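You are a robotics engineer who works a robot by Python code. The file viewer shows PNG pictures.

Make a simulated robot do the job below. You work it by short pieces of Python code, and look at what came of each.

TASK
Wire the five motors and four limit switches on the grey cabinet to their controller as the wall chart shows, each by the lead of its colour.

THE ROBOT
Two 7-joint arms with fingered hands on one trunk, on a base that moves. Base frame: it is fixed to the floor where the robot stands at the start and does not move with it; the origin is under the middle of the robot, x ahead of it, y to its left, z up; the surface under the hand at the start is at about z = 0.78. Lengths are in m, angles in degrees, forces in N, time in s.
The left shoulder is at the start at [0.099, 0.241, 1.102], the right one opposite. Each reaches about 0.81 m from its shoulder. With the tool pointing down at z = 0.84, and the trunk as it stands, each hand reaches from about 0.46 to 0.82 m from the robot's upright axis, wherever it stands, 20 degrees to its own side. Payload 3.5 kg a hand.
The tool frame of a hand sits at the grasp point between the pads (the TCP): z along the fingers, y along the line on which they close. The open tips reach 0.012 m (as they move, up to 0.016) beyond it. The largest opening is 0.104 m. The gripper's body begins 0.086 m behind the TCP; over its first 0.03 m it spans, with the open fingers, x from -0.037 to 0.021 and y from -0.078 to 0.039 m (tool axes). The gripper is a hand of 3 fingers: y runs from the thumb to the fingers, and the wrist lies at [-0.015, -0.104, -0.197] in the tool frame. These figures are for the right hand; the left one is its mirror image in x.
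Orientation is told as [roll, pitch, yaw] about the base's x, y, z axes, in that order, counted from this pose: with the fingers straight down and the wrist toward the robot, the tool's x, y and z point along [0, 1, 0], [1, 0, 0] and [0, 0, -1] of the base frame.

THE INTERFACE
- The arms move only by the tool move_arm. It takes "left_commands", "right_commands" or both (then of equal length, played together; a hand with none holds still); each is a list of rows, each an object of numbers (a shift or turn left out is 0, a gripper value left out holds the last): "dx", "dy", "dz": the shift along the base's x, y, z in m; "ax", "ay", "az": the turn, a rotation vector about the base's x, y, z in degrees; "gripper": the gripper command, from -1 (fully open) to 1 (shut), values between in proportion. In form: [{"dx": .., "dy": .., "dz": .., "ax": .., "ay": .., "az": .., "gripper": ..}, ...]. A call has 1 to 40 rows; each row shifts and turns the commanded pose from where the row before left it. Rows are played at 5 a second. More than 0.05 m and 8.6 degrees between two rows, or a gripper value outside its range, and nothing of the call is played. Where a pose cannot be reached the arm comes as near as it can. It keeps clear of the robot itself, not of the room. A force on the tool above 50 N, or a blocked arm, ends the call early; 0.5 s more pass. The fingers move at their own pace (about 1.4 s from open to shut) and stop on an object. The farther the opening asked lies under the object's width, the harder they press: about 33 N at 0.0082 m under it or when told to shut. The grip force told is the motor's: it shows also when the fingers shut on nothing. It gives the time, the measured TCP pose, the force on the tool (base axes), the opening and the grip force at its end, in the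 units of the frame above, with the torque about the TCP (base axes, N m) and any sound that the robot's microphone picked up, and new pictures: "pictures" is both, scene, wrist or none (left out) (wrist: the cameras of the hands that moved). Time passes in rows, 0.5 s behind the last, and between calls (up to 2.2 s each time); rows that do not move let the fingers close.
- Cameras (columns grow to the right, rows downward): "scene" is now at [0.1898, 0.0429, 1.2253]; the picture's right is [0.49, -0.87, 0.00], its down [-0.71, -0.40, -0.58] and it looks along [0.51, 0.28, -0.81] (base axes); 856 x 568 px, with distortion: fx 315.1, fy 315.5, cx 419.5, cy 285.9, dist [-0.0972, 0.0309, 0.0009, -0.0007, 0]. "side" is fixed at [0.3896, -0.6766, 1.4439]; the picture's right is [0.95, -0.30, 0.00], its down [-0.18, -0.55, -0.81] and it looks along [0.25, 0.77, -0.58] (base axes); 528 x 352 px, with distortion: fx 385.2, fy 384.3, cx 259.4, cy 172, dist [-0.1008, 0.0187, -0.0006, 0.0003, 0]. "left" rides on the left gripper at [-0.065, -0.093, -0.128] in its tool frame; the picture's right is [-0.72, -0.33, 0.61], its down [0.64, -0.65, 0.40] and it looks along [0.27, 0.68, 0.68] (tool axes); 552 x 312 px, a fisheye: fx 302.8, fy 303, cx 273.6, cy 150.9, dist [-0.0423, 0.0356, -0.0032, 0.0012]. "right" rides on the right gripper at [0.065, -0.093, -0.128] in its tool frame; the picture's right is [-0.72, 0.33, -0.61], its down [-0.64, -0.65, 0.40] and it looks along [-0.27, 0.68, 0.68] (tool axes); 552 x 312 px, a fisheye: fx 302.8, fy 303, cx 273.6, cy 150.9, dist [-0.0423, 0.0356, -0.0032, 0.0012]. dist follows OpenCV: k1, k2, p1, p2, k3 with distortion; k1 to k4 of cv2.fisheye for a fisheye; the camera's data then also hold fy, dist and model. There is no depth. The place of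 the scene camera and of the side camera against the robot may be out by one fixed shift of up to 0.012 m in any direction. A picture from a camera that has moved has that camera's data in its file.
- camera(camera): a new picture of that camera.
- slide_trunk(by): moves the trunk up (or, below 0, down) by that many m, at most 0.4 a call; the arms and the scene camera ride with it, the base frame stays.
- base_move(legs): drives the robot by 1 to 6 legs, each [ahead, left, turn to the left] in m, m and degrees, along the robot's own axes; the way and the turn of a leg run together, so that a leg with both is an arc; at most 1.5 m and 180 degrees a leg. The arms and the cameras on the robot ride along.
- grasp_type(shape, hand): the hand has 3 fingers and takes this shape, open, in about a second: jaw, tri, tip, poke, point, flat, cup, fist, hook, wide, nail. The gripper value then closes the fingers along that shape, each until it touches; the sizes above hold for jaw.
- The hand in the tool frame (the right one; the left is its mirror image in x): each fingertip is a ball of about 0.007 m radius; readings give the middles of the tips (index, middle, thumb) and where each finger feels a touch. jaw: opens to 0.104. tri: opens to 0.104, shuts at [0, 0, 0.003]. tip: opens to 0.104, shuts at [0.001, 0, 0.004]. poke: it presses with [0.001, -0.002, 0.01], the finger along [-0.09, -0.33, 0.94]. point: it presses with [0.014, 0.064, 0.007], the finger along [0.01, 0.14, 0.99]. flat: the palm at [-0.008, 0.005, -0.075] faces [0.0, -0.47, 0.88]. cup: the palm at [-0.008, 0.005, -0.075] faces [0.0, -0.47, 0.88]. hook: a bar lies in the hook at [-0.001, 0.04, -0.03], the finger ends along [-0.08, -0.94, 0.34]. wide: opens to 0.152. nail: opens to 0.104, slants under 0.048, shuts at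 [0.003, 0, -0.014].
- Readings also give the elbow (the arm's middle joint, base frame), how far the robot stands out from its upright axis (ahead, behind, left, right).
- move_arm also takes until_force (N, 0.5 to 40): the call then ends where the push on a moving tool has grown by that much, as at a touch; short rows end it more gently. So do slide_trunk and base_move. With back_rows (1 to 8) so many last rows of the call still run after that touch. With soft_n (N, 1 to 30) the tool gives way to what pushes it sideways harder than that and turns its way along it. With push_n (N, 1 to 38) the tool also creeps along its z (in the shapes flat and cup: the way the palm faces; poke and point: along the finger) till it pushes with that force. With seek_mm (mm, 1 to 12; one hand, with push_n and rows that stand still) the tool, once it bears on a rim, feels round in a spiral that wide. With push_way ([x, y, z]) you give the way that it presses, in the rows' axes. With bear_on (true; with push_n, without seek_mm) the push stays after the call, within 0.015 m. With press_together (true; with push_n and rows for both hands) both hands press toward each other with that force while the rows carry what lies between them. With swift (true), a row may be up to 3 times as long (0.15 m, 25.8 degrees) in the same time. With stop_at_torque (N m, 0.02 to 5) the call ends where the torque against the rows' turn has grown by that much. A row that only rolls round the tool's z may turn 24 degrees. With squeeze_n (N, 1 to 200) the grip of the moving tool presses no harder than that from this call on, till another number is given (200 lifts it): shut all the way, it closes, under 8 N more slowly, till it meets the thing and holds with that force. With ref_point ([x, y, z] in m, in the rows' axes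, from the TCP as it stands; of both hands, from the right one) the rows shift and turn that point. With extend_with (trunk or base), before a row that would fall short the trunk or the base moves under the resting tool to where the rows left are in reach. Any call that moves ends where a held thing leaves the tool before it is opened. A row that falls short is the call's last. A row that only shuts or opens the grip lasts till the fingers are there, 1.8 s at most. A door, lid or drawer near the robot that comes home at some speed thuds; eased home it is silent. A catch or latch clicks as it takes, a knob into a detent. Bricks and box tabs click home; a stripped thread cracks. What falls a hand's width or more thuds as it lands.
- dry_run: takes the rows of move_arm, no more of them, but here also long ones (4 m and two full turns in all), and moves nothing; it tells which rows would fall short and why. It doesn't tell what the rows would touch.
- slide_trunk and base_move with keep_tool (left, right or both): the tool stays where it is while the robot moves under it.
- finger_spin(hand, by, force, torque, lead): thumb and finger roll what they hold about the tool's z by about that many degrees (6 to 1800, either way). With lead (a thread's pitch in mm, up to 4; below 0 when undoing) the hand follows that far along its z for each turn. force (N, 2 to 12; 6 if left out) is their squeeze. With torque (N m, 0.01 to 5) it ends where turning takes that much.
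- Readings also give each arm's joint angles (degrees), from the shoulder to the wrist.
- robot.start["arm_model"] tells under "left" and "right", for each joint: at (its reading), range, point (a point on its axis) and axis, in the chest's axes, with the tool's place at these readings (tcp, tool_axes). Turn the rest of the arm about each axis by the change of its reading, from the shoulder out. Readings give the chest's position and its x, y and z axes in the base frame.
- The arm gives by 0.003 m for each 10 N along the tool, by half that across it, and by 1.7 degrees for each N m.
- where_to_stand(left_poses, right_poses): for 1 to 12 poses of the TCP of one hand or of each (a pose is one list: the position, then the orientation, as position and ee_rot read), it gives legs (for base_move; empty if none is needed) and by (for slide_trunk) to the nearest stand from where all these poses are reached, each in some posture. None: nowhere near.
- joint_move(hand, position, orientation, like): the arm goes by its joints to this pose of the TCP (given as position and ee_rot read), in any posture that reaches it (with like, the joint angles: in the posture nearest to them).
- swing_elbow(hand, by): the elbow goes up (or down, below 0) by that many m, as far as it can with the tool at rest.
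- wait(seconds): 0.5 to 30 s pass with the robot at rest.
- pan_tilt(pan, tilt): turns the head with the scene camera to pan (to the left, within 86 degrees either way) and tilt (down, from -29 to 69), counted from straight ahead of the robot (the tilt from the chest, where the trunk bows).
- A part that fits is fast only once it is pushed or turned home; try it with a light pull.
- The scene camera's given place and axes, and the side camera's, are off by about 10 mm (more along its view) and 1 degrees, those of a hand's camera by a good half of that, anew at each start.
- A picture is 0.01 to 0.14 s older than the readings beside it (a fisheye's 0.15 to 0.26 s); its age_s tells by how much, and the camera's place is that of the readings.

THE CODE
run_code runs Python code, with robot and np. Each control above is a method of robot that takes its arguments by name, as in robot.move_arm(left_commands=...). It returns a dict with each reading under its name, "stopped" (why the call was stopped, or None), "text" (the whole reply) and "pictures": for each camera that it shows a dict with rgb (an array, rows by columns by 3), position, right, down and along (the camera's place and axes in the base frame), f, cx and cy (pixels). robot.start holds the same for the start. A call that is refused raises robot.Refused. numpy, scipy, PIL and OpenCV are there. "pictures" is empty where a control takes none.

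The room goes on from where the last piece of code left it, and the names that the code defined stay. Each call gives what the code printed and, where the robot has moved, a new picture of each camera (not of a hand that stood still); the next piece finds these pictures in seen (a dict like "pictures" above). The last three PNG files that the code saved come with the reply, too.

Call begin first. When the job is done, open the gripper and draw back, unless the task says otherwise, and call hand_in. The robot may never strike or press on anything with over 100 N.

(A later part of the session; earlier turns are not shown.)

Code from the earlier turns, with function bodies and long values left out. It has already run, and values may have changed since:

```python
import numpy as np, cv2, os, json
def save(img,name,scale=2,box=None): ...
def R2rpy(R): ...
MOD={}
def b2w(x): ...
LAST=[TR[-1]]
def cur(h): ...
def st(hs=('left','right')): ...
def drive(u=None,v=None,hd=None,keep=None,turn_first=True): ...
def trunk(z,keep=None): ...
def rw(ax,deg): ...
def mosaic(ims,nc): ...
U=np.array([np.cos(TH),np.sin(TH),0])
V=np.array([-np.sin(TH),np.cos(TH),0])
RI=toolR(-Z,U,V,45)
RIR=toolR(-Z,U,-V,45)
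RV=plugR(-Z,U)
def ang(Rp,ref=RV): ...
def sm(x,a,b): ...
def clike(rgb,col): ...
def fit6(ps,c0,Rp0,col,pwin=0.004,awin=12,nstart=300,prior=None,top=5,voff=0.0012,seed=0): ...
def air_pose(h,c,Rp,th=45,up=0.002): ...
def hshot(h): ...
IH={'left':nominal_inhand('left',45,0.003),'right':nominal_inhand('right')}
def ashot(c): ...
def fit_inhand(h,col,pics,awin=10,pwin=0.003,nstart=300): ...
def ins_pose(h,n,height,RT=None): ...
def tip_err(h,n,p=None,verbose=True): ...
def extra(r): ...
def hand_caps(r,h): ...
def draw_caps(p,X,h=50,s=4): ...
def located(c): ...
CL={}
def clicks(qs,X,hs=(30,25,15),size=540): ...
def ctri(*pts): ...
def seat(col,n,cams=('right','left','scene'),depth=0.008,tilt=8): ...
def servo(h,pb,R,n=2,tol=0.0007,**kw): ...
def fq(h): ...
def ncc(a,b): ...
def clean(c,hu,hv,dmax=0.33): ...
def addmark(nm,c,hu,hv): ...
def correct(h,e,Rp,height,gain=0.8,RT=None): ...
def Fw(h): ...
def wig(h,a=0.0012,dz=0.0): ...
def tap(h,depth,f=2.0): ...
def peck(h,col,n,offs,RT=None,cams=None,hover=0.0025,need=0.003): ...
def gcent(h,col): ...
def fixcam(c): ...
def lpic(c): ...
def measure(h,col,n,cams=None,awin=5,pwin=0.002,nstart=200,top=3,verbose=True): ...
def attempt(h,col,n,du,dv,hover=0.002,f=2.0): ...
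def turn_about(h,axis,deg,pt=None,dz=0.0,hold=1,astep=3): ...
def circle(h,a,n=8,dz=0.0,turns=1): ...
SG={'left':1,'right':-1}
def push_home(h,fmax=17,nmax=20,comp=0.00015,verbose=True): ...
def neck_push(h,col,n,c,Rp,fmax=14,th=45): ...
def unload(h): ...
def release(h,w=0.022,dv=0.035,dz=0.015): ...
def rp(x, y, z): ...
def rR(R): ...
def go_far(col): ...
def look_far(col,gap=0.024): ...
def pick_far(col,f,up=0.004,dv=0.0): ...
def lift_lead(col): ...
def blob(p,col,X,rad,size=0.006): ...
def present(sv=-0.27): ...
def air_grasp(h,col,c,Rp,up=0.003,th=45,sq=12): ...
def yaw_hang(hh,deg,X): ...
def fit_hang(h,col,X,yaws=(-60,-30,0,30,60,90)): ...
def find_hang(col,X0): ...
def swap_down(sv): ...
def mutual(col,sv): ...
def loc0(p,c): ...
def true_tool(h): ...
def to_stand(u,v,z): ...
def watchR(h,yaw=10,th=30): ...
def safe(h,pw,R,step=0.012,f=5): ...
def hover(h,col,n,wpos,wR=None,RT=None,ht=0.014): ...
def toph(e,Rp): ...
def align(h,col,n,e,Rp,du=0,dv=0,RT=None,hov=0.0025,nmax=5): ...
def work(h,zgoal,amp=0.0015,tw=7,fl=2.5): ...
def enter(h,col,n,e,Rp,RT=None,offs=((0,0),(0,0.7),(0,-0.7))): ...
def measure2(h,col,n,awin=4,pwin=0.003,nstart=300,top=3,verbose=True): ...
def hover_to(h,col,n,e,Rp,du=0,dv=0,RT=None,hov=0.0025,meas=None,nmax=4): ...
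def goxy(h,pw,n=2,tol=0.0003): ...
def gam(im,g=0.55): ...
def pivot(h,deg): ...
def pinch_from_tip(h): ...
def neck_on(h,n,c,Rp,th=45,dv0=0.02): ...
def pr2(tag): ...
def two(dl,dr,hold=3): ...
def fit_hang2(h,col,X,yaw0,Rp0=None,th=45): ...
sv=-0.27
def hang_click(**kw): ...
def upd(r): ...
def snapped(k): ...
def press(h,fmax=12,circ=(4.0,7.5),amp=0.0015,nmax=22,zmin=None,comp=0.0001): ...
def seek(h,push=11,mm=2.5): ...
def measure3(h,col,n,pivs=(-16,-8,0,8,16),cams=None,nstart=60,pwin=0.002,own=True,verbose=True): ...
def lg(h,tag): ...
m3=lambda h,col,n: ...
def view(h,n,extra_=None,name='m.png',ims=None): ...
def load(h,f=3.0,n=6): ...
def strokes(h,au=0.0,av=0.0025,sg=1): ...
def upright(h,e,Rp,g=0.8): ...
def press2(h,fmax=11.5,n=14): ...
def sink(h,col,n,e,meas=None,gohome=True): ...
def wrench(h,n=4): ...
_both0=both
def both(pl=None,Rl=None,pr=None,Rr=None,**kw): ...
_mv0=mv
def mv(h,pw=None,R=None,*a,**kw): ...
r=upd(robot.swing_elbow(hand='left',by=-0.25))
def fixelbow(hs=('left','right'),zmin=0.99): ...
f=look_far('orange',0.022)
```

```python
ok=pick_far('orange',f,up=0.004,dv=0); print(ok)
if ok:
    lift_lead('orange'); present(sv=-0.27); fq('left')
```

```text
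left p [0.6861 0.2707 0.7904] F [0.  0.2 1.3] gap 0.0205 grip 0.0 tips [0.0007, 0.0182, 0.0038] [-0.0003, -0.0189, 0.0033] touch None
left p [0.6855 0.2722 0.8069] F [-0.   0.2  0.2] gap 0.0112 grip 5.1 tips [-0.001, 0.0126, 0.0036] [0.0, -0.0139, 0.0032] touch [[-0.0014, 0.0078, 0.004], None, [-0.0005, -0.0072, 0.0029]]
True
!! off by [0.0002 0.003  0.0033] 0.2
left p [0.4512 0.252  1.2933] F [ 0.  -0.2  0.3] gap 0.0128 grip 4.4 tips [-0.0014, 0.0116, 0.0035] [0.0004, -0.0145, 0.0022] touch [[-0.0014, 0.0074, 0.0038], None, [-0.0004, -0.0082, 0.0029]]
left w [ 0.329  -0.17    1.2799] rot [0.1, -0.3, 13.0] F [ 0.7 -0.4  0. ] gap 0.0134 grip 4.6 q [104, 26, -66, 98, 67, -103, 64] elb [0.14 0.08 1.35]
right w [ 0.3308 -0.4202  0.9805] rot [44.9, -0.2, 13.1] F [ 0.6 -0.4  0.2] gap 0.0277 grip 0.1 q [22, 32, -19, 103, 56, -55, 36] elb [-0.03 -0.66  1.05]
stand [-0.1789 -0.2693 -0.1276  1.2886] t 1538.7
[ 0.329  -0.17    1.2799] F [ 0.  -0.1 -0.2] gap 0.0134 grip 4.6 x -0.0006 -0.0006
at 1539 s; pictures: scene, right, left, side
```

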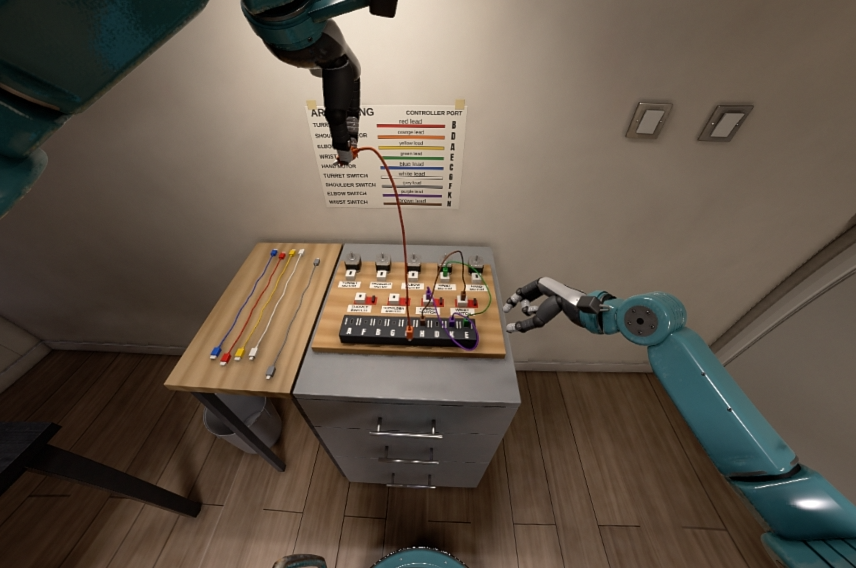

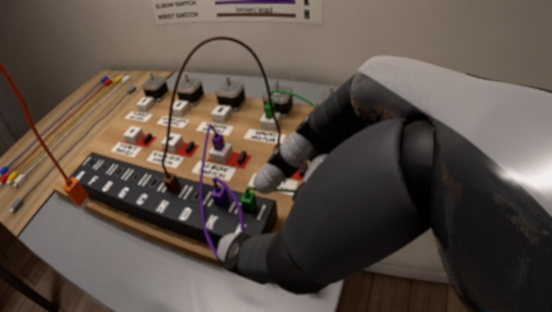

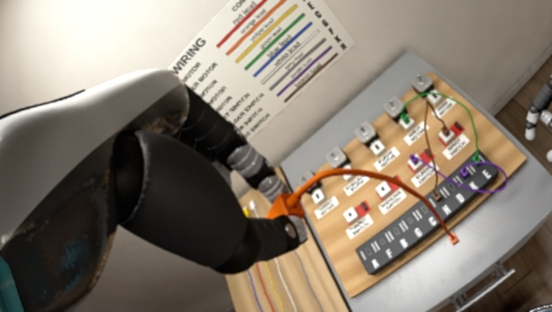

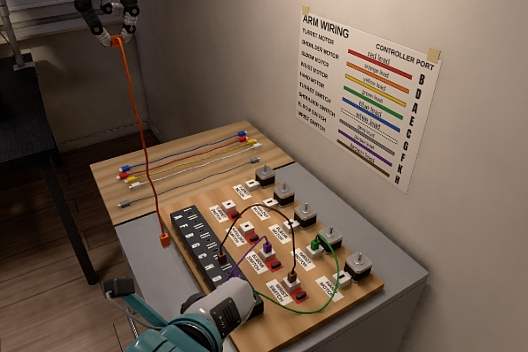

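```python
X=hang_click(right=(76,191),scene=(409,333),left=(454,240))
c,Rp,ims=fit_hang('right','orange',X); save(mosaic(ims,2),'m.png',1.2); fq('left')
```

```text
[ 0.3262 -0.2352  0.9297] [array([-0.9,  1.5]), array([ 0.4, -0.2]), array([-0.7, -0.4])]
[ 0.3273 -0.2325  0.9268] [ 3.6 -1.5 -3.8] [(0.314, -3.8), (0.312, -4.7), (0.31, -4.4), (0.197, 76.3)] [0.5 1.1]
[ 0.3288 -0.17    1.28  ] F [ 0.2  0.1 -0.5] gap 0.0103 grip 4.2 x -0.0005 -0.0006
at 1543 s; pictures: scene, right, side, m.png
```

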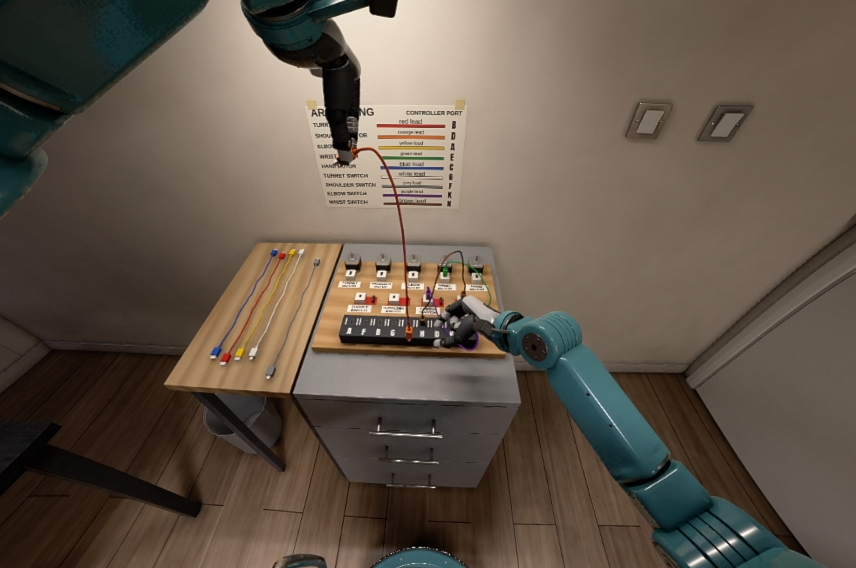

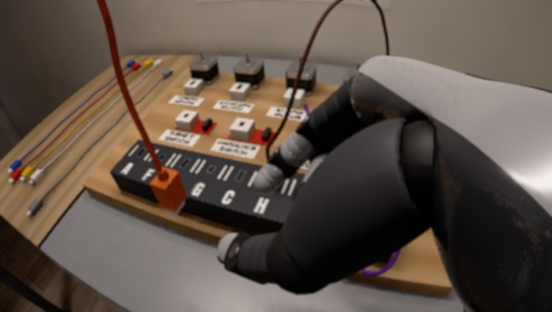

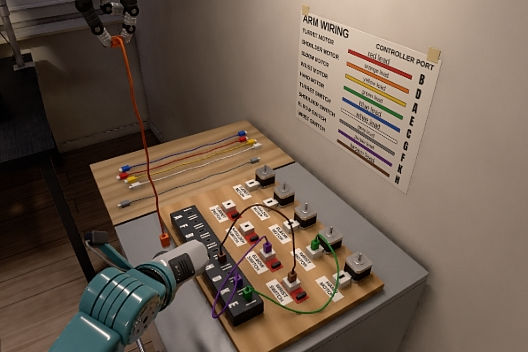

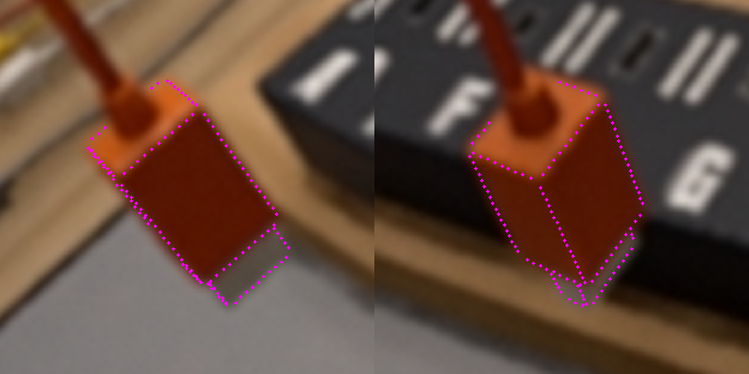

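```python
ok,ims2=air_grasp('right','orange',c,Rp,up=0.006,th=62); print(ok); save(mosaic(ims2,3),'m.png',1)
if ok: swap_down(sv)
```

```text
near [ 1.4 -0.1  1.3] [-0.1 -2.6 -1.8] 0.253
err mm [-0.4  1.2  0.6] 0.18
right p [ 0.3272 -0.2356  0.9374] F [-0.1  0.1 -0. ] gap 0.0078 grip 12.4 tips [0.0019, 0.0115, 0.0051] [0.001, -0.0127, 0.003] touch [[0.0019, 0.0074, 0.0028], None, [0.0011, -0.0077, 0.0028]]
True
right p [ 0.3    -0.3616  1.2879] F [ 0.2  0.3 -0.1] gap 0.0076 grip 11.8 tips [0.0023, 0.0125, 0.0044] [0.0023, -0.0132, 0.0025] touch [[0.0028, 0.0067, 0.0041], None, [0.0019, -0.0088, 0.0034]]
right p [ 0.3002 -0.3618  1.2878] F [ 0.   0.  -0.1] gap 0.0096 grip 11.9 tips [0.001, 0.0117, 0.0043] [0.0009, -0.0139, 0.0025] touch [[0.0013, 0.0058, 0.0039], None, [0.0007, -0.0091, 0.0023]]
at 1571 s; pictures: scene, right, left, side, m.png
```

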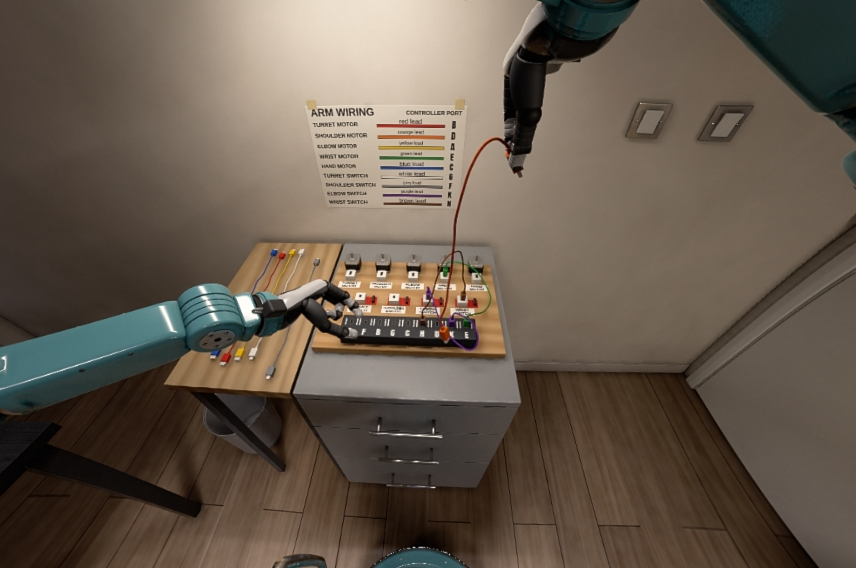

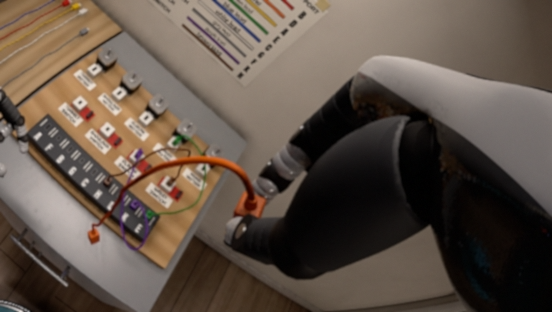

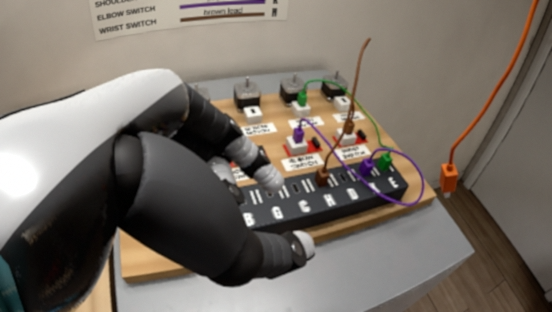

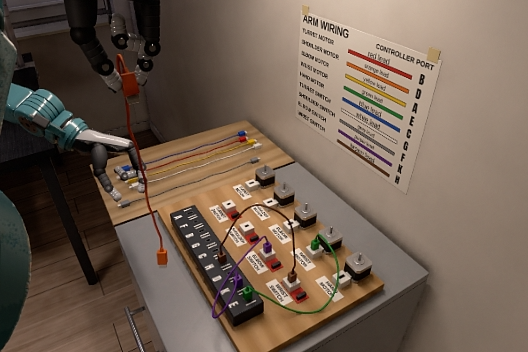

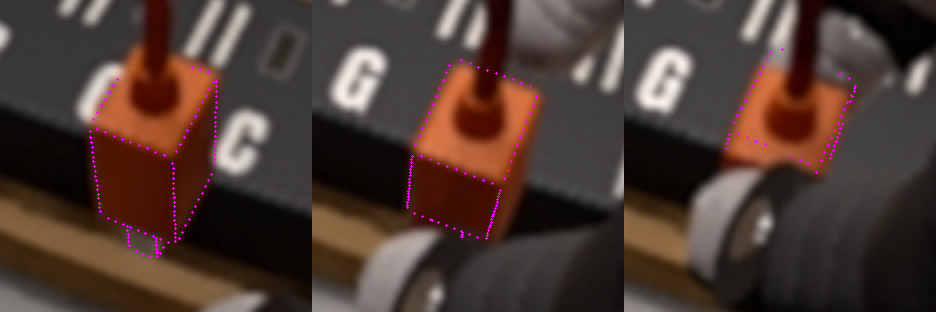

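```python
X=hang_click(left=(449,178),scene=(443,333),right=(94,237))
c,Rp,ims=fit_hang('left','orange',X); save(mosaic(ims,2),'m.png',1.2)
```

```text
[ 0.3031 -0.301   0.9609] [array([-0. , -0.7]), array([1.4, 0.6]), array([-1.3, -1.4])]
!! off by [-0.0019 -0.0035 -0.003 ] 0.3
[ 0.3063 -0.3109  0.954 ] [-21.5   4.1 -26.2] [(0.344, -26.2), (0.34, -25.6), (0.34, -25.8), (0.167, 62.0)] [-0.1  0.6]
at 1576 s; pictures: scene, left, side, m.png
```

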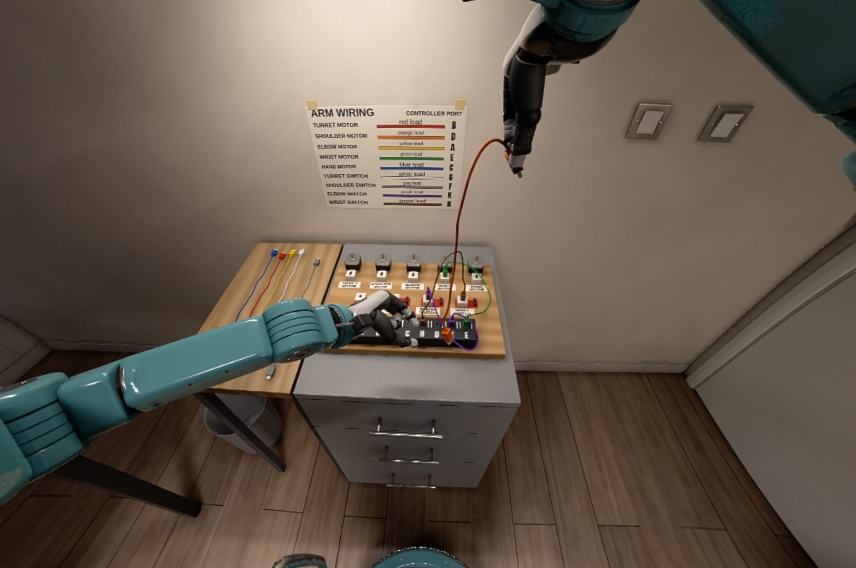

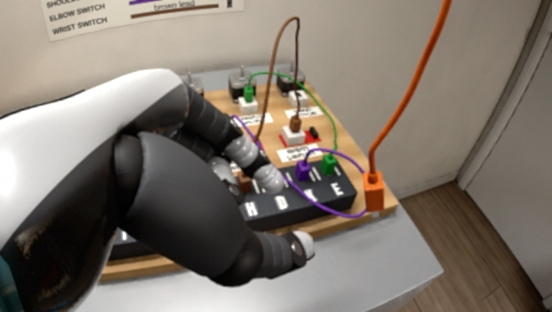

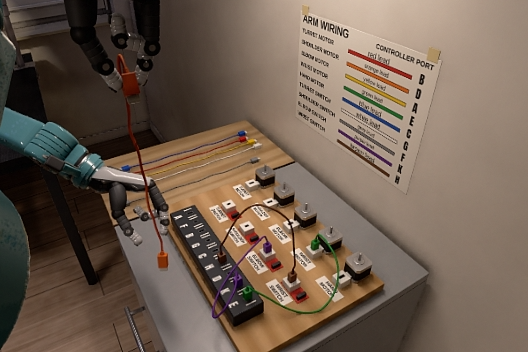

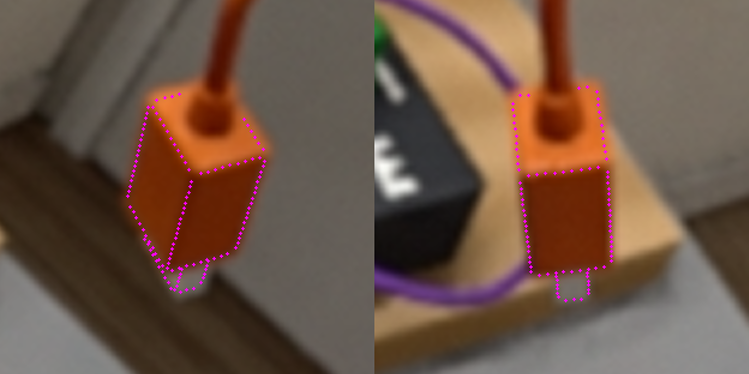

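```python
upd(robot.wait(seconds=3)); p1=hshot('left')
o=fit6([p1],c,Rp,'orange',pwin=0.004,awin=5,nstart=200,top=2,prior=lambda cc,RR:np.sum(((cc-c)/0.003)**2)); print((b2w(o[0]-c)*1e3).round(1),ang(o[1]))
ok,ims2=air_grasp('left','orange',o[0],Rp,up=0.0072,th=50); print(ok)
if ok:
    fixelbow(); ims=mutual('orange',sv); print(pinch_from_tip('left'),pinch_from_tip('right'))
    save(mosaic(ims2+ims,3),'m.png',1)
```

```text
[0.2 0.2 0. ] [-21.1   3.5 -24.7]
near [-3.5 -1.7  2. ] [-22.    5.6 -28.5] 0.225
err mm [ 0.9 -1.   0.8] 0.288
left p [ 0.3067 -0.3068  0.9643] F [-0.2 -0.1  0. ] gap 0.0111 grip 11.4 tips [-0.002, 0.011, 0.0038] [-0.0002, -0.014, 0.0031] touch [[-0.0008, 0.0066, 0.0034], None, [0.0, -0.0076, 0.0028]]
True
left in hand: centre (uvz mm from TCP) [-1.7 -0.8 -6.9] angles [-5.6 18.2 -2.8] tip [ -7.8  -2.5 -25.3] [-0.01, -0.012, -0.013, -0.018] [ 0.7 -0.9  0.4 -0.1]
right in hand: centre (uvz mm from TCP) [-0.1  3.4 -6.4] angles [10.9 -2.7  1.1] tip [  0.8   7.1 -25.5] [0.134, 0.133, 0.045, 0.021] [ 0.7 -0.2 -0.7  0.2]
24.49676218361385 23.563633442984138
at 1594 s; pictures: scene, right, left, side, m.png
```

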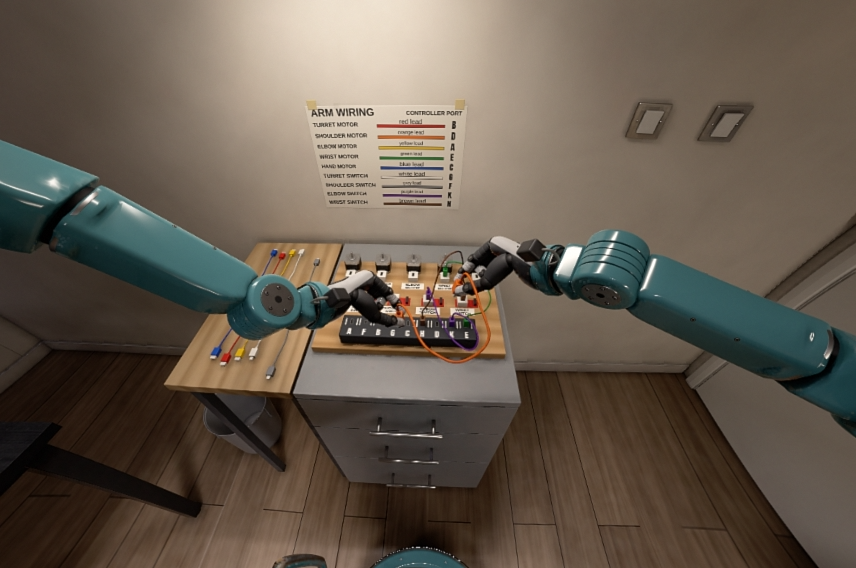

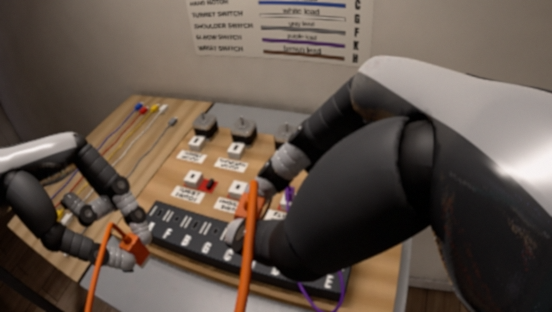

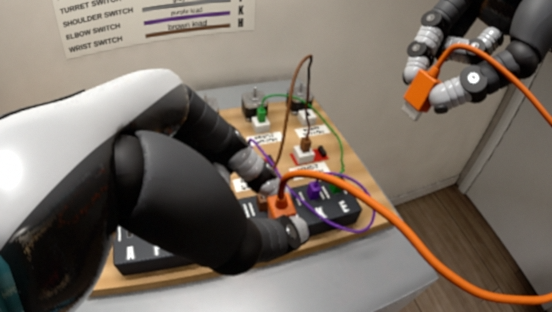

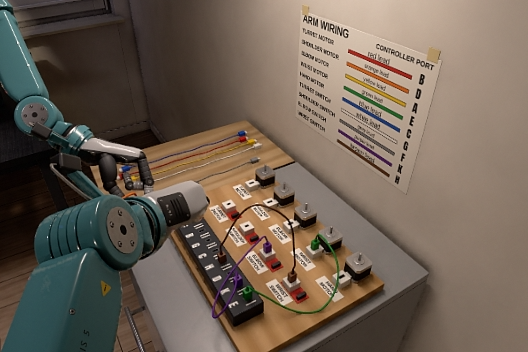

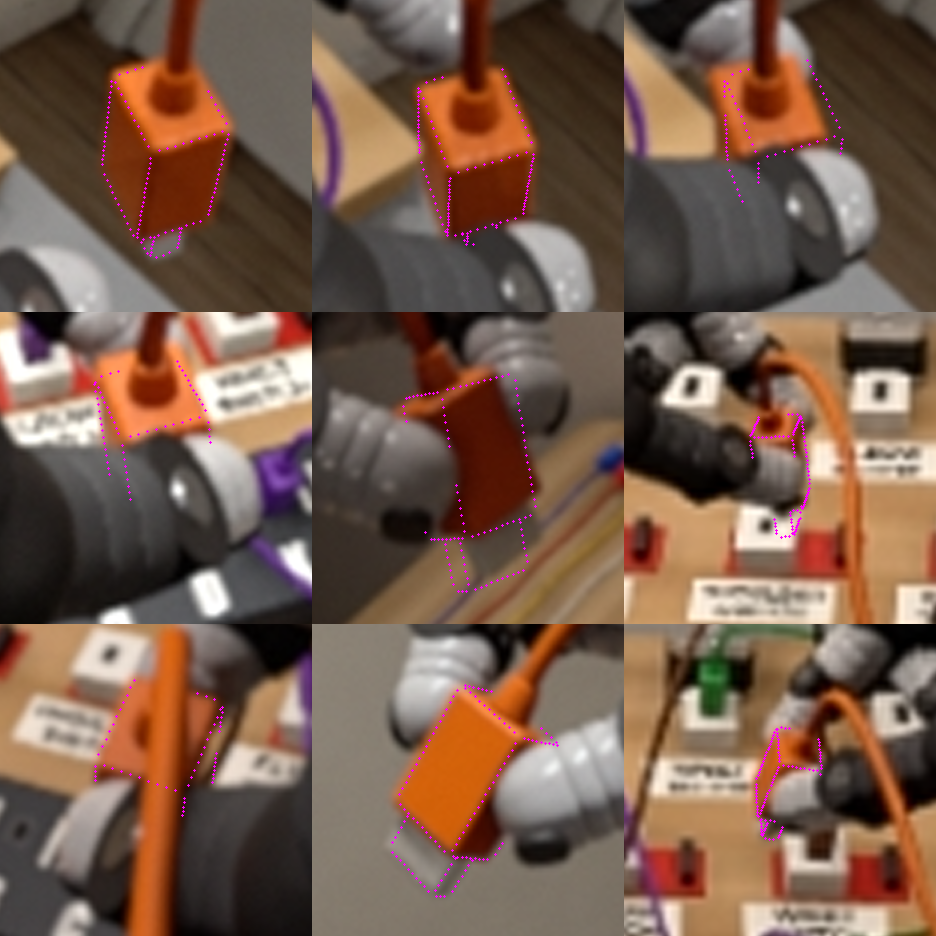

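```python
Rn=air_pose('left',np.zeros(3),RV,47,0.005); IH['left']=(-Rn[1].T@Rn[0],Rn[1].T@RV)
_clike0=clike
def clike(rgb,col):
    if col=='orange':
        hsv=cv2.cvtColor(rgb,cv2.COLOR_RGB2HSV).astype(np.float32); H,S=hsv[...,0],hsv[...,1]; d=np.abs((H-7+90)%180-90)
        return np.maximum(sm(d,7.5,4.5)*sm(S,100,135),sm(d,12,8)*sm(S,170,200))
    return _clike0(rgb,col)
def upR(h): return RV@IH[h][1].T
def stretch(sv,w=0.145,z=1.06,u=0.32,tilt=15):
    T=rw(V,tilt)
    both((u,sv+0.09,z),T@upR('left'),(u,sv-0.09,z),T@upR('right'),step=0.015)
    r=_both0((u,sv+w,z),None,(u,sv-w,z),None,step=0.006,until_force=1.5); print(extra(r),Fw('left').round(1),Fw('right').round(1)); upd(robot.wait(seconds=1.5))
    both((u,sv+0.11,z),upR('left'),(u,sv-0.11,z),upR('right'),step=0.008,hold=3)
stretch(sv)
```

```text
!! left off by [-0.0097 -0.0227 -0.0314] 9.4
!! right off by [0.0008 0.015  0.0039] 8.3
Traceback (most recent call last):
  File "code176", line 14, in <module>
    stretch(sv)
    ~~~~~~~^^^^
  File "code176", line 11, in stretch
    both((u,sv+0.09,z),T@upR('left'),(u,sv-0.09,z),T@upR('right'),step=0.015)
    ~~~~^^^^^^^^^^^^^^^^^^^^^^^^^^^^^^^^^^^^^^^^^^^^^^^^^^^^^^^^^^^^^^^^^^^^^
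  File "code169", line 6, in both
    if pw is not None and np.linalg.norm(b2w(cur(h_)[0])-np.array(pw))>0.015: raise RuntimeError('both: %s fell short'%h_)
                                                                              ^^^^^^^^^^^^^^^^^^^^^^^^^^^^^^^^^^^^^^^^^^^^
RuntimeError: both: left fell short
at 1595 s; pictures: scene, right, left, side
```

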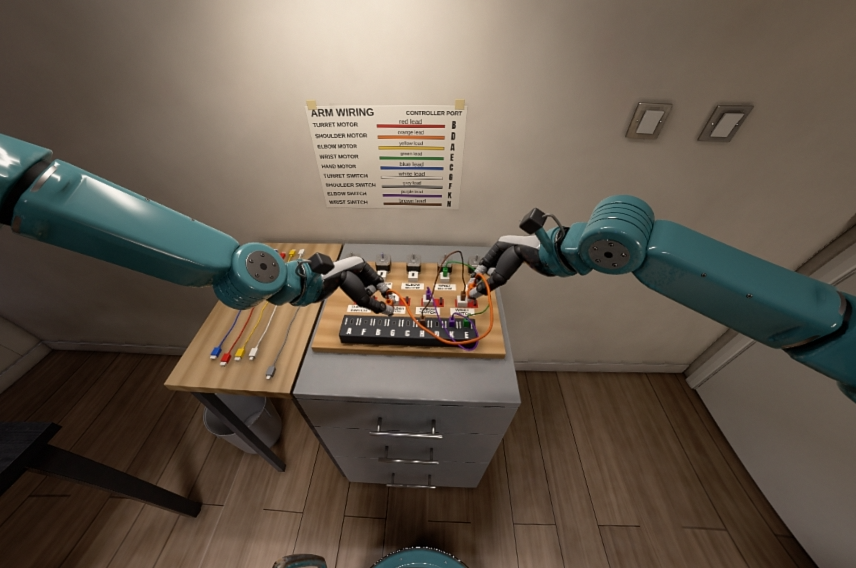

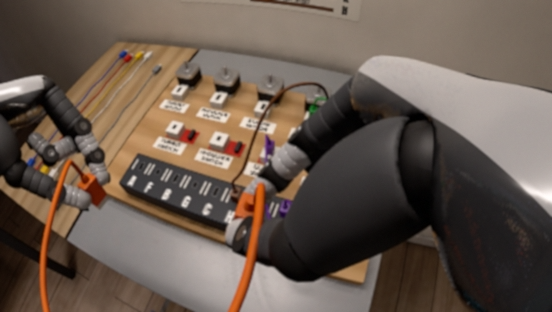

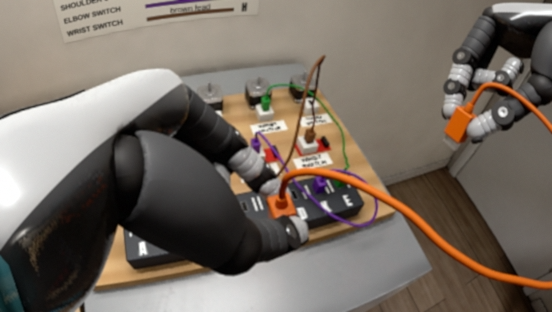

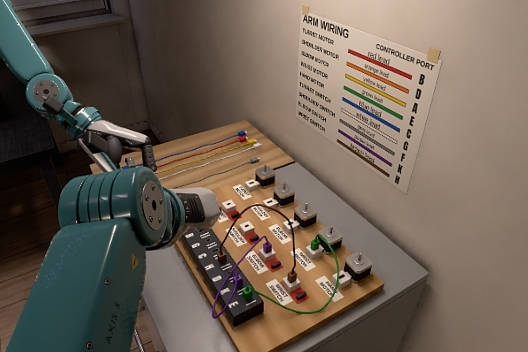

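```python
st()
def both(pl=None,Rl=None,pr=None,Rr=None,**kw):
    for tr in range(3):
        fixelbow(); r=_both0(pl,Rl,pr,Rr,**kw)
        bad=[h_ for h_,pw in(('left',pl),('right',pr)) if pw is not None and np.linalg.norm(b2w(cur(h_)[0])-np.array(pw))>0.008]
        if not bad: return r
        if r['stopped']: break
    raise RuntimeError('both: %s fell short'%bad)
stretch(sv,tilt=8); st()
```

```text
left w [ 0.3103 -0.2027  1.0286] rot [-45.1, 5.8, 12.3] F [ 0.   0.  -0.7] gap 0.0114 grip 12.1 q [117, 32, -147, 111, 162, 17, 12] elb [0.12 0.11 1.37]
right w [ 0.3208 -0.345   1.0639] rot [38.4, 10.7, 12.8] F [ 0.1 -0.2  0.3] gap 0.0099 grip 12.5 q [68, 44, -68, 108, 62, -56, 79] elb [ 0.08 -0.7   1.19]
stand [-0.1789 -0.2693 -0.1276  1.2888] t 1594.6
elbow left [ 117.   32. -147.  111.  162.   17.   12.] -> [ 117.   31. -147.  111.  162.   17.   12.]
!! left off by [-0.0042 -0.0161 -0.0201] 2.9
!! right off by [-0.0004  0.0059  0.0005] 1.5
elbow left [ 119.   32. -147.  111.  162.   14.   12.] -> [ 119.   32. -147.  111.  162.   14.   12.]
!! left off by [-0.0033 -0.0134 -0.0189] 2.8
elbow left [ 119.   33. -147.  110.  162.   12.   12.] -> [ 119.   34. -147.  110.  162.   12.   12.]
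!! left off by [-0.0025 -0.0104 -0.0154] 2.6
Traceback (most recent call last):
  File "code177", line 9, in <module>
    stretch(sv,tilt=8); st()
    ~~~~~~~^^^^^^^^^^^
  File "code176", line 11, in stretch
    both((u,sv+0.09,z),T@upR('left'),(u,sv-0.09,z),T@upR('right'),step=0.015)
    ~~~~^^^^^^^^^^^^^^^^^^^^^^^^^^^^^^^^^^^^^^^^^^^^^^^^^^^^^^^^^^^^^^^^^^^^^
  File "code177", line 8, in both
    raise RuntimeError('both: %s fell short'%bad)
RuntimeError: both: ['left'] fell short
at 1598 s; pictures: scene, right, left, side
```

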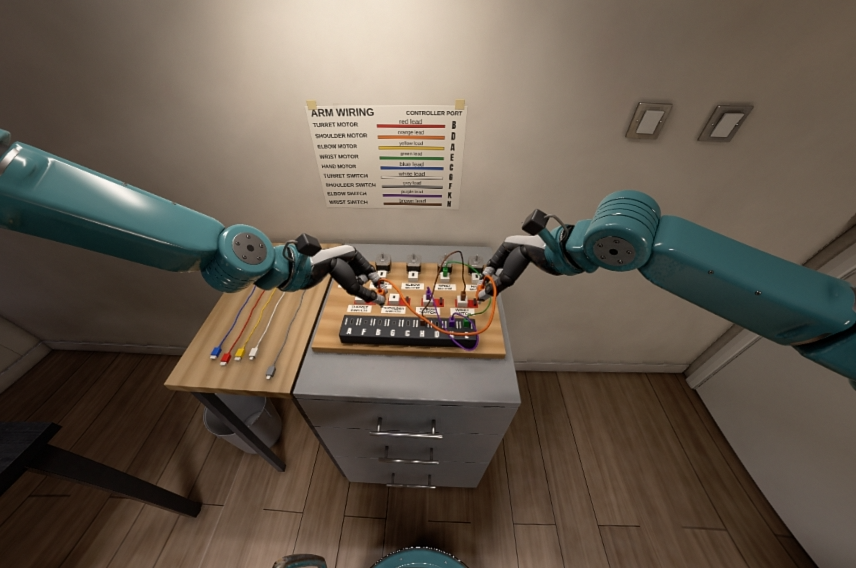

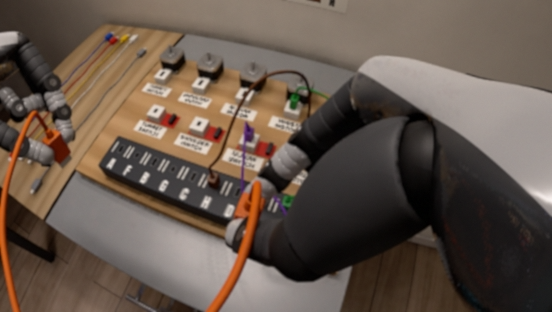

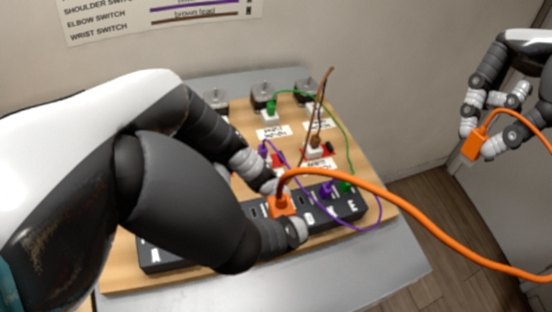

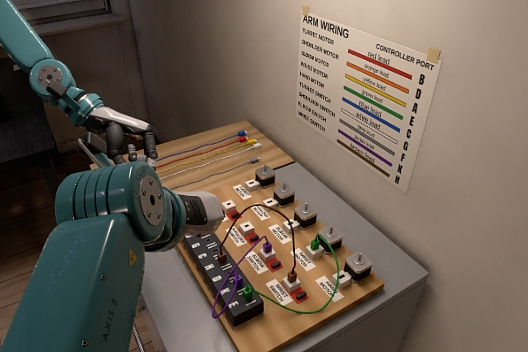

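```python
def unjam(h):
    q=LAST[0][h+'_joint angles']
    if not(q[2]<-85 or abs(q[4])>135): return
    p0,R0=cur(h); z=LAST[0][h+'_elbow'][2]; zt=max(0.99,LAST[0]['chest position'][2]-0.17)
    if q[5]>-8:
        for k in range(4):
            _mv0(h,None,rw(U,-SG[h]*10)@cur(h)[1])
            if LAST[0][h+'_joint angles'][5]<-10: break
    upd(robot.swing_elbow(hand=h,by=float(max(-0.3,zt-LAST[0][h+'_elbow'][2])))); q1=LAST[0][h+'_joint angles']
    _mv0(h,b2w(p0),R0); print('unjam',h,np.round(q),'->',np.round(q1),'->',np.round(LAST[0][h+'_joint angles']))
def fixelbow(hs=('left','right')):
    for h_ in hs: unjam(h_)
unjam('left'); st()
```

```text
unjam left [ 120.   34. -147.  110.  162.   11.   12.] -> [ 42.  49. -56. 100. 111. -19.  29.] -> [ 66.  50. -73. 110.  61. -41.  79.]
left w [ 0.3183 -0.1878  1.0442] rot [-44.9, 6.9, 11.9] F [ 0.3 -0.6  0.1] gap 0.0102 grip 12.0 q [66, 50, -73, 110, 61, -41, 79] elb [0.06 0.18 1.19]
right w [ 0.3203 -0.359   1.0611] rot [34.3, 10.5, 12.1] F [-0.1 -0.4  0. ] gap 0.0099 grip 11.9 q [70, 45, -69, 109, 62, -60, 78] elb [ 0.08 -0.71  1.2 ]
stand [-0.1789 -0.2693 -0.1276  1.2878] t 1603.4
at 1603 s; pictures: scene, side
```

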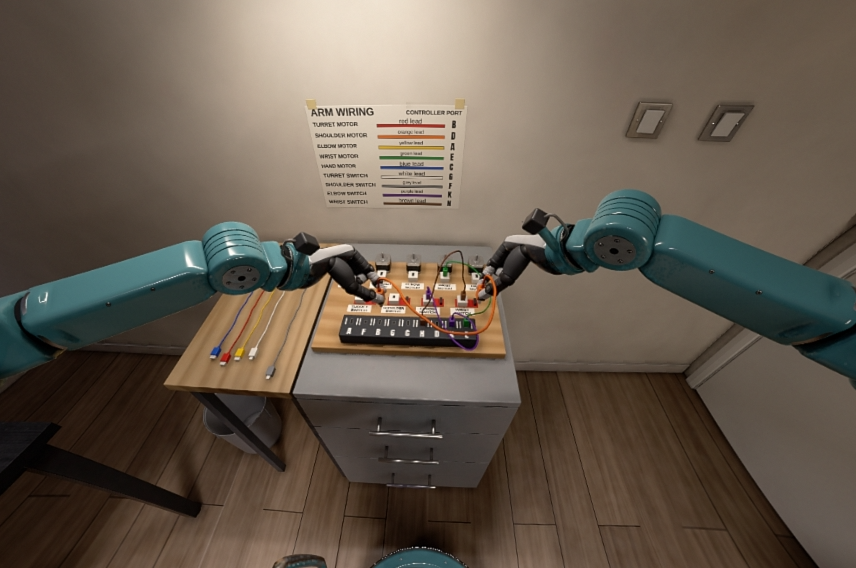

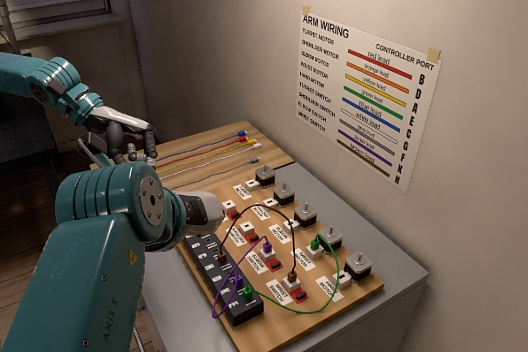

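```python
def fixelbow(hs=('left','right')):
    for h_ in hs:
        if cur(h_)[0][2]>0.945: unjam(h_)
stretch(sv,tilt=12); st()
```

```text
[] [ 0.5 -0.2 -0.1] [ 0.1 -0.4  0.2]
left w [ 0.321  -0.1592  1.0607] rot [-42.9, 0.2, 13.0] F [-0.4 -0.9  0.6] gap 0.0102 grip 12.5 q [63, 55, -70, 114, 55, -39, 78] elb [0.04 0.2  1.2 ]
right w [ 0.321  -0.3781  1.0587] rot [33.9, 2.7, 11.5] F [-0.2  0.   0.1] gap 0.0099 grip 11.6 q [66, 50, -68, 114, 52, -55, 80] elb [ 0.06 -0.72  1.19]
stand [-0.1789 -0.2693 -0.1276  1.2886] t 1610.1
at 1610 s; pictures: scene, right, left, side
```

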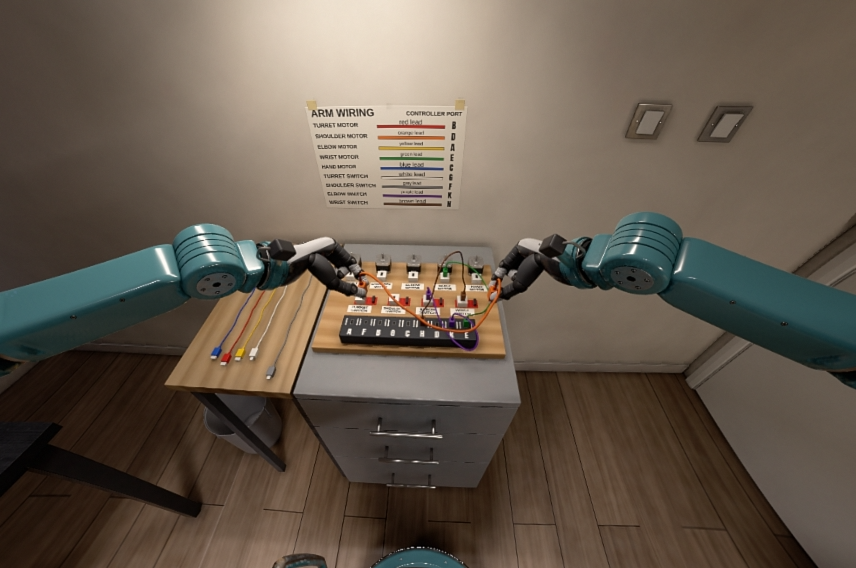

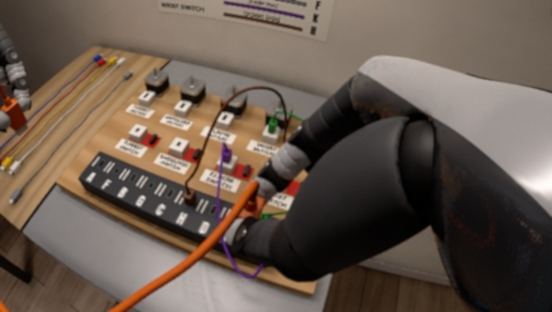

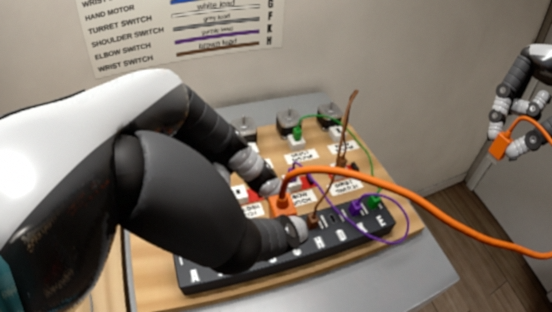

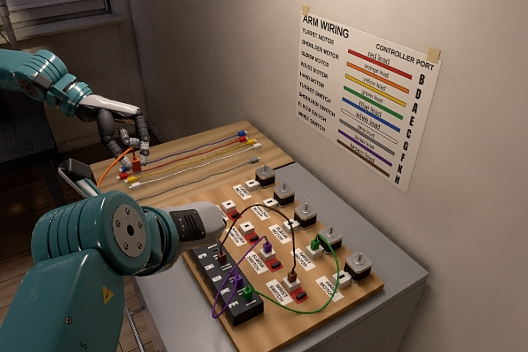

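```python
def stretch(sv,w=0.165,z=1.06,u=0.32,tilt=25,w1=0.115):
    T=rw(V,tilt)
    both((u,sv+0.12,z),T@upR('left'),(u,sv-0.12,z),T@upR('right'),step=0.015)
    r=_both0((u,sv+w,z),None,(u,sv-w,z),None,step=0.004,until_force=1.2); print(bool(r['stopped']),(cur('left')[0]-cur('right')[0])@V,Fw('left').round(1),Fw('right').round(1))
    CL['s1']=ashot('scene')['rgb'][180:380,280:580].copy()
    both((u,sv+w1+0.01,z),None,(u,sv-w1-0.01,z),None,step=0.008); both((u,sv+w1,z),upR('left'),(u,sv-w1,z),upR('right'),step=0.008,hold=3)
stretch(sv); save(CL['s1'],'m.png',3); fq('left'); fq('right')
```

```text
False 0.32997734961174263 [-0.2  0.4 -0.6] [-0.3  1.  -1.2]
[ 0.3194 -0.1545  1.061 ] F [0.6 0.2 0. ] gap 0.0102 grip 11.3 x -0.0006 0.0001 
[ 0.3209 -0.3839  1.0595] F [0.4 0.5 0.3] gap 0.01 grip 12.3 x 0.0022 0.0
at 1619 s; pictures: scene, right, left, side, m.png
```

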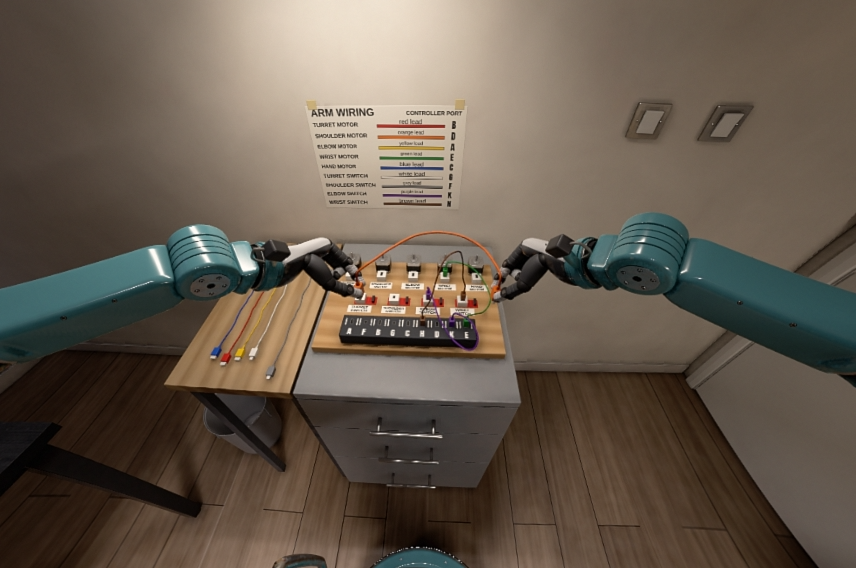

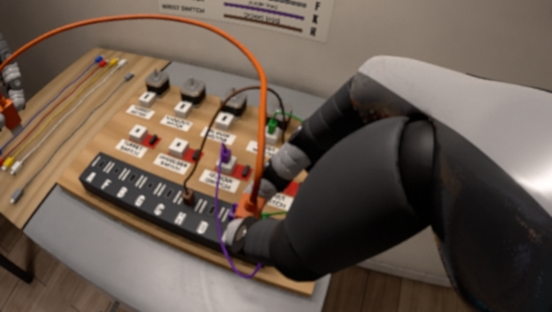

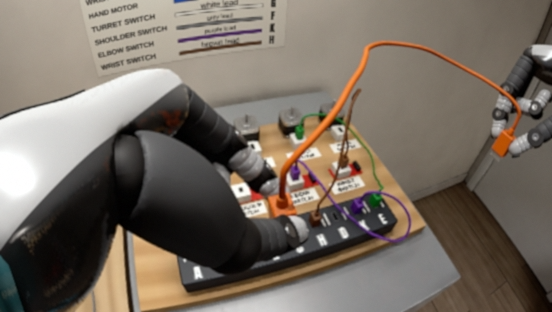

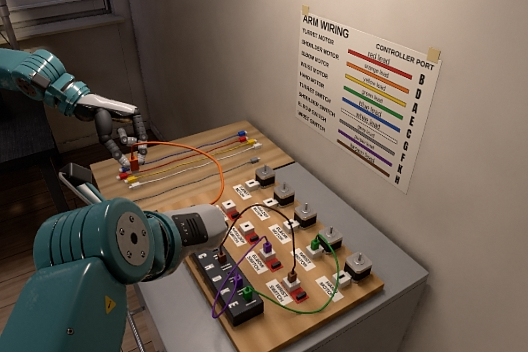

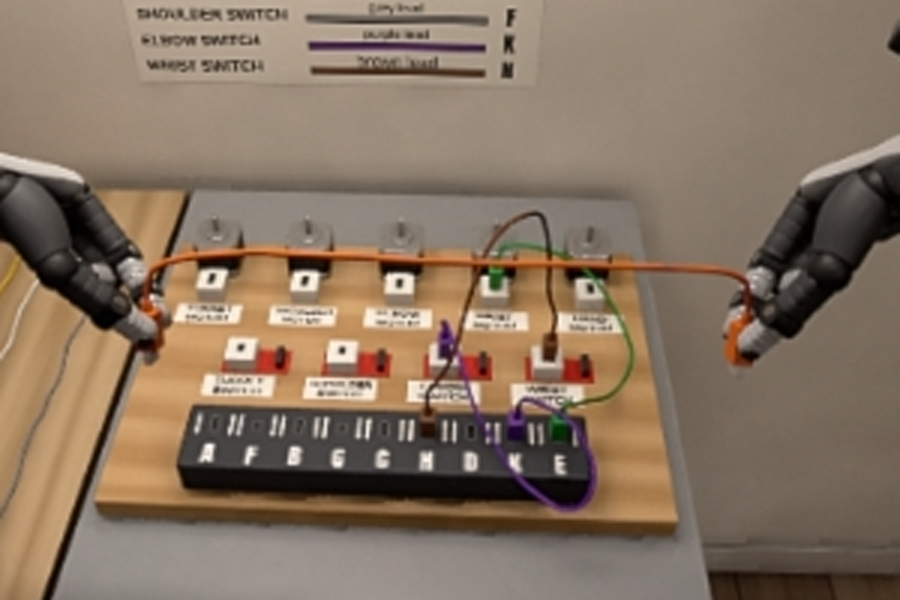

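```python
def to_stand(u,v,z,w=0.10):
    both(rp(0.47,w,1.11),rR(RI),rp(0.47,-w,1.11),rR(RIR),step=0.02)
    drive(u,v,0); both(rp(0.47,w,1.10),RI,rp(0.47,-w,1.10),RIR); trunk(z,keep='both'); upd(robot.pan_tilt(pan=0,tilt=45)); fixelbow(); st()
to_stand(-0.065,-0.225,1.18)
pw,R=ins_pose('right','D',0.012); print(pw,R2rpy(R))
both((0.40,-0.17,1.0),watchR('left'),pw+[-0.02,0,0.11],R,hold=2)
```

```text
left w [ 0.4061 -0.1256  1.1017] rot [-45.3, -0.2, 13.4] F [ 0.2  0.1 -0.4] gap 0.0097 grip 11.9 q [82, 60, -59, 130, 69, -58, 88] elb [0.18 0.26 1.14]
right w [ 0.4063 -0.3266  1.0998] rot [45.3, -0.2, 13.3] F [ 0.8  1.6 -0.4] gap 0.01 grip 11.8 q [79, 58, -56, 130, 68, -60, 88] elb [ 0.18 -0.71  1.14]
stand [-0.0634 -0.2241 -0.2276  1.1792] t 1626.0
[ 0.427  -0.293   0.8751] [34.0266  2.6221 11.8836]
at 1628 s; pictures: scene, right, left, side
```

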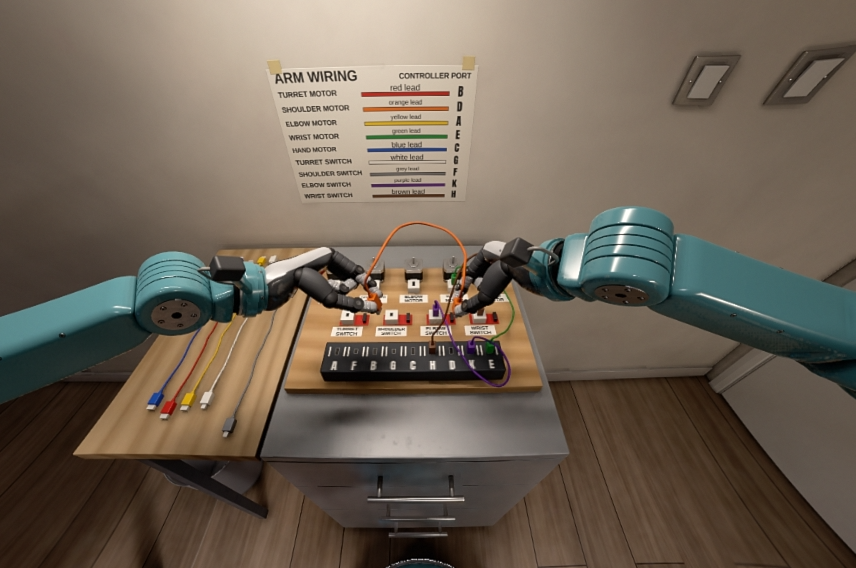

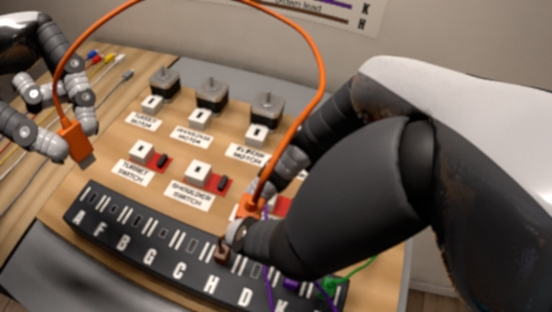

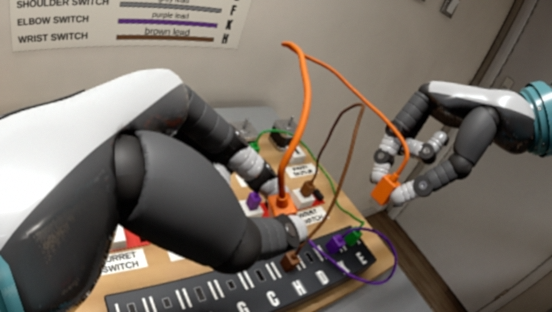

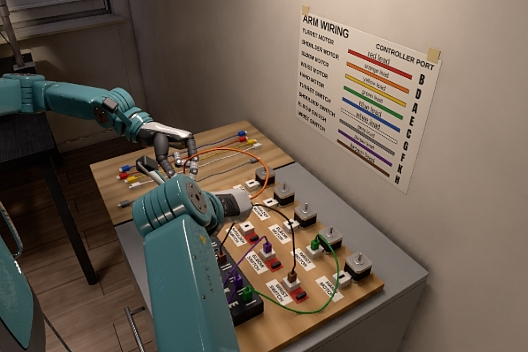

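```python
h='right'; col='orange'
print(safe(h,pw+[-0.02,0,0.02],R)); print(safe(h,pw,R,step=0.006))
print(safe('left',np.array((0.41,-0.185,0.925)),watchR('left'))); upd(robot.wait(seconds=0.6)); fixcam('left')
e,Rp,ims=measure3(h,col,'D',pivs=(-8,0,8),pwin=0.003,nstart=150); view(h,'D',ims=ims); fq(h)
```

```text
True
True
True
fix left 6 [-0.6  0.1  0. ]
right D tip [-4.5  1.9 11.4] top [-3.2  0.8 41.9] ang [2.2 2.3 5.1] pinch 23.8 [-1, 27, 24] [(0.161, 2.2), (0.154, 2.6), (0.151, 2.8)]
[ 0.4233 -0.2929  0.875 ] F [-0.2  0.   0.1] gap 0.01 grip 11.8 x 0.0022 0.0
at 1638 s; pictures: scene, right, left, side, m.png
```

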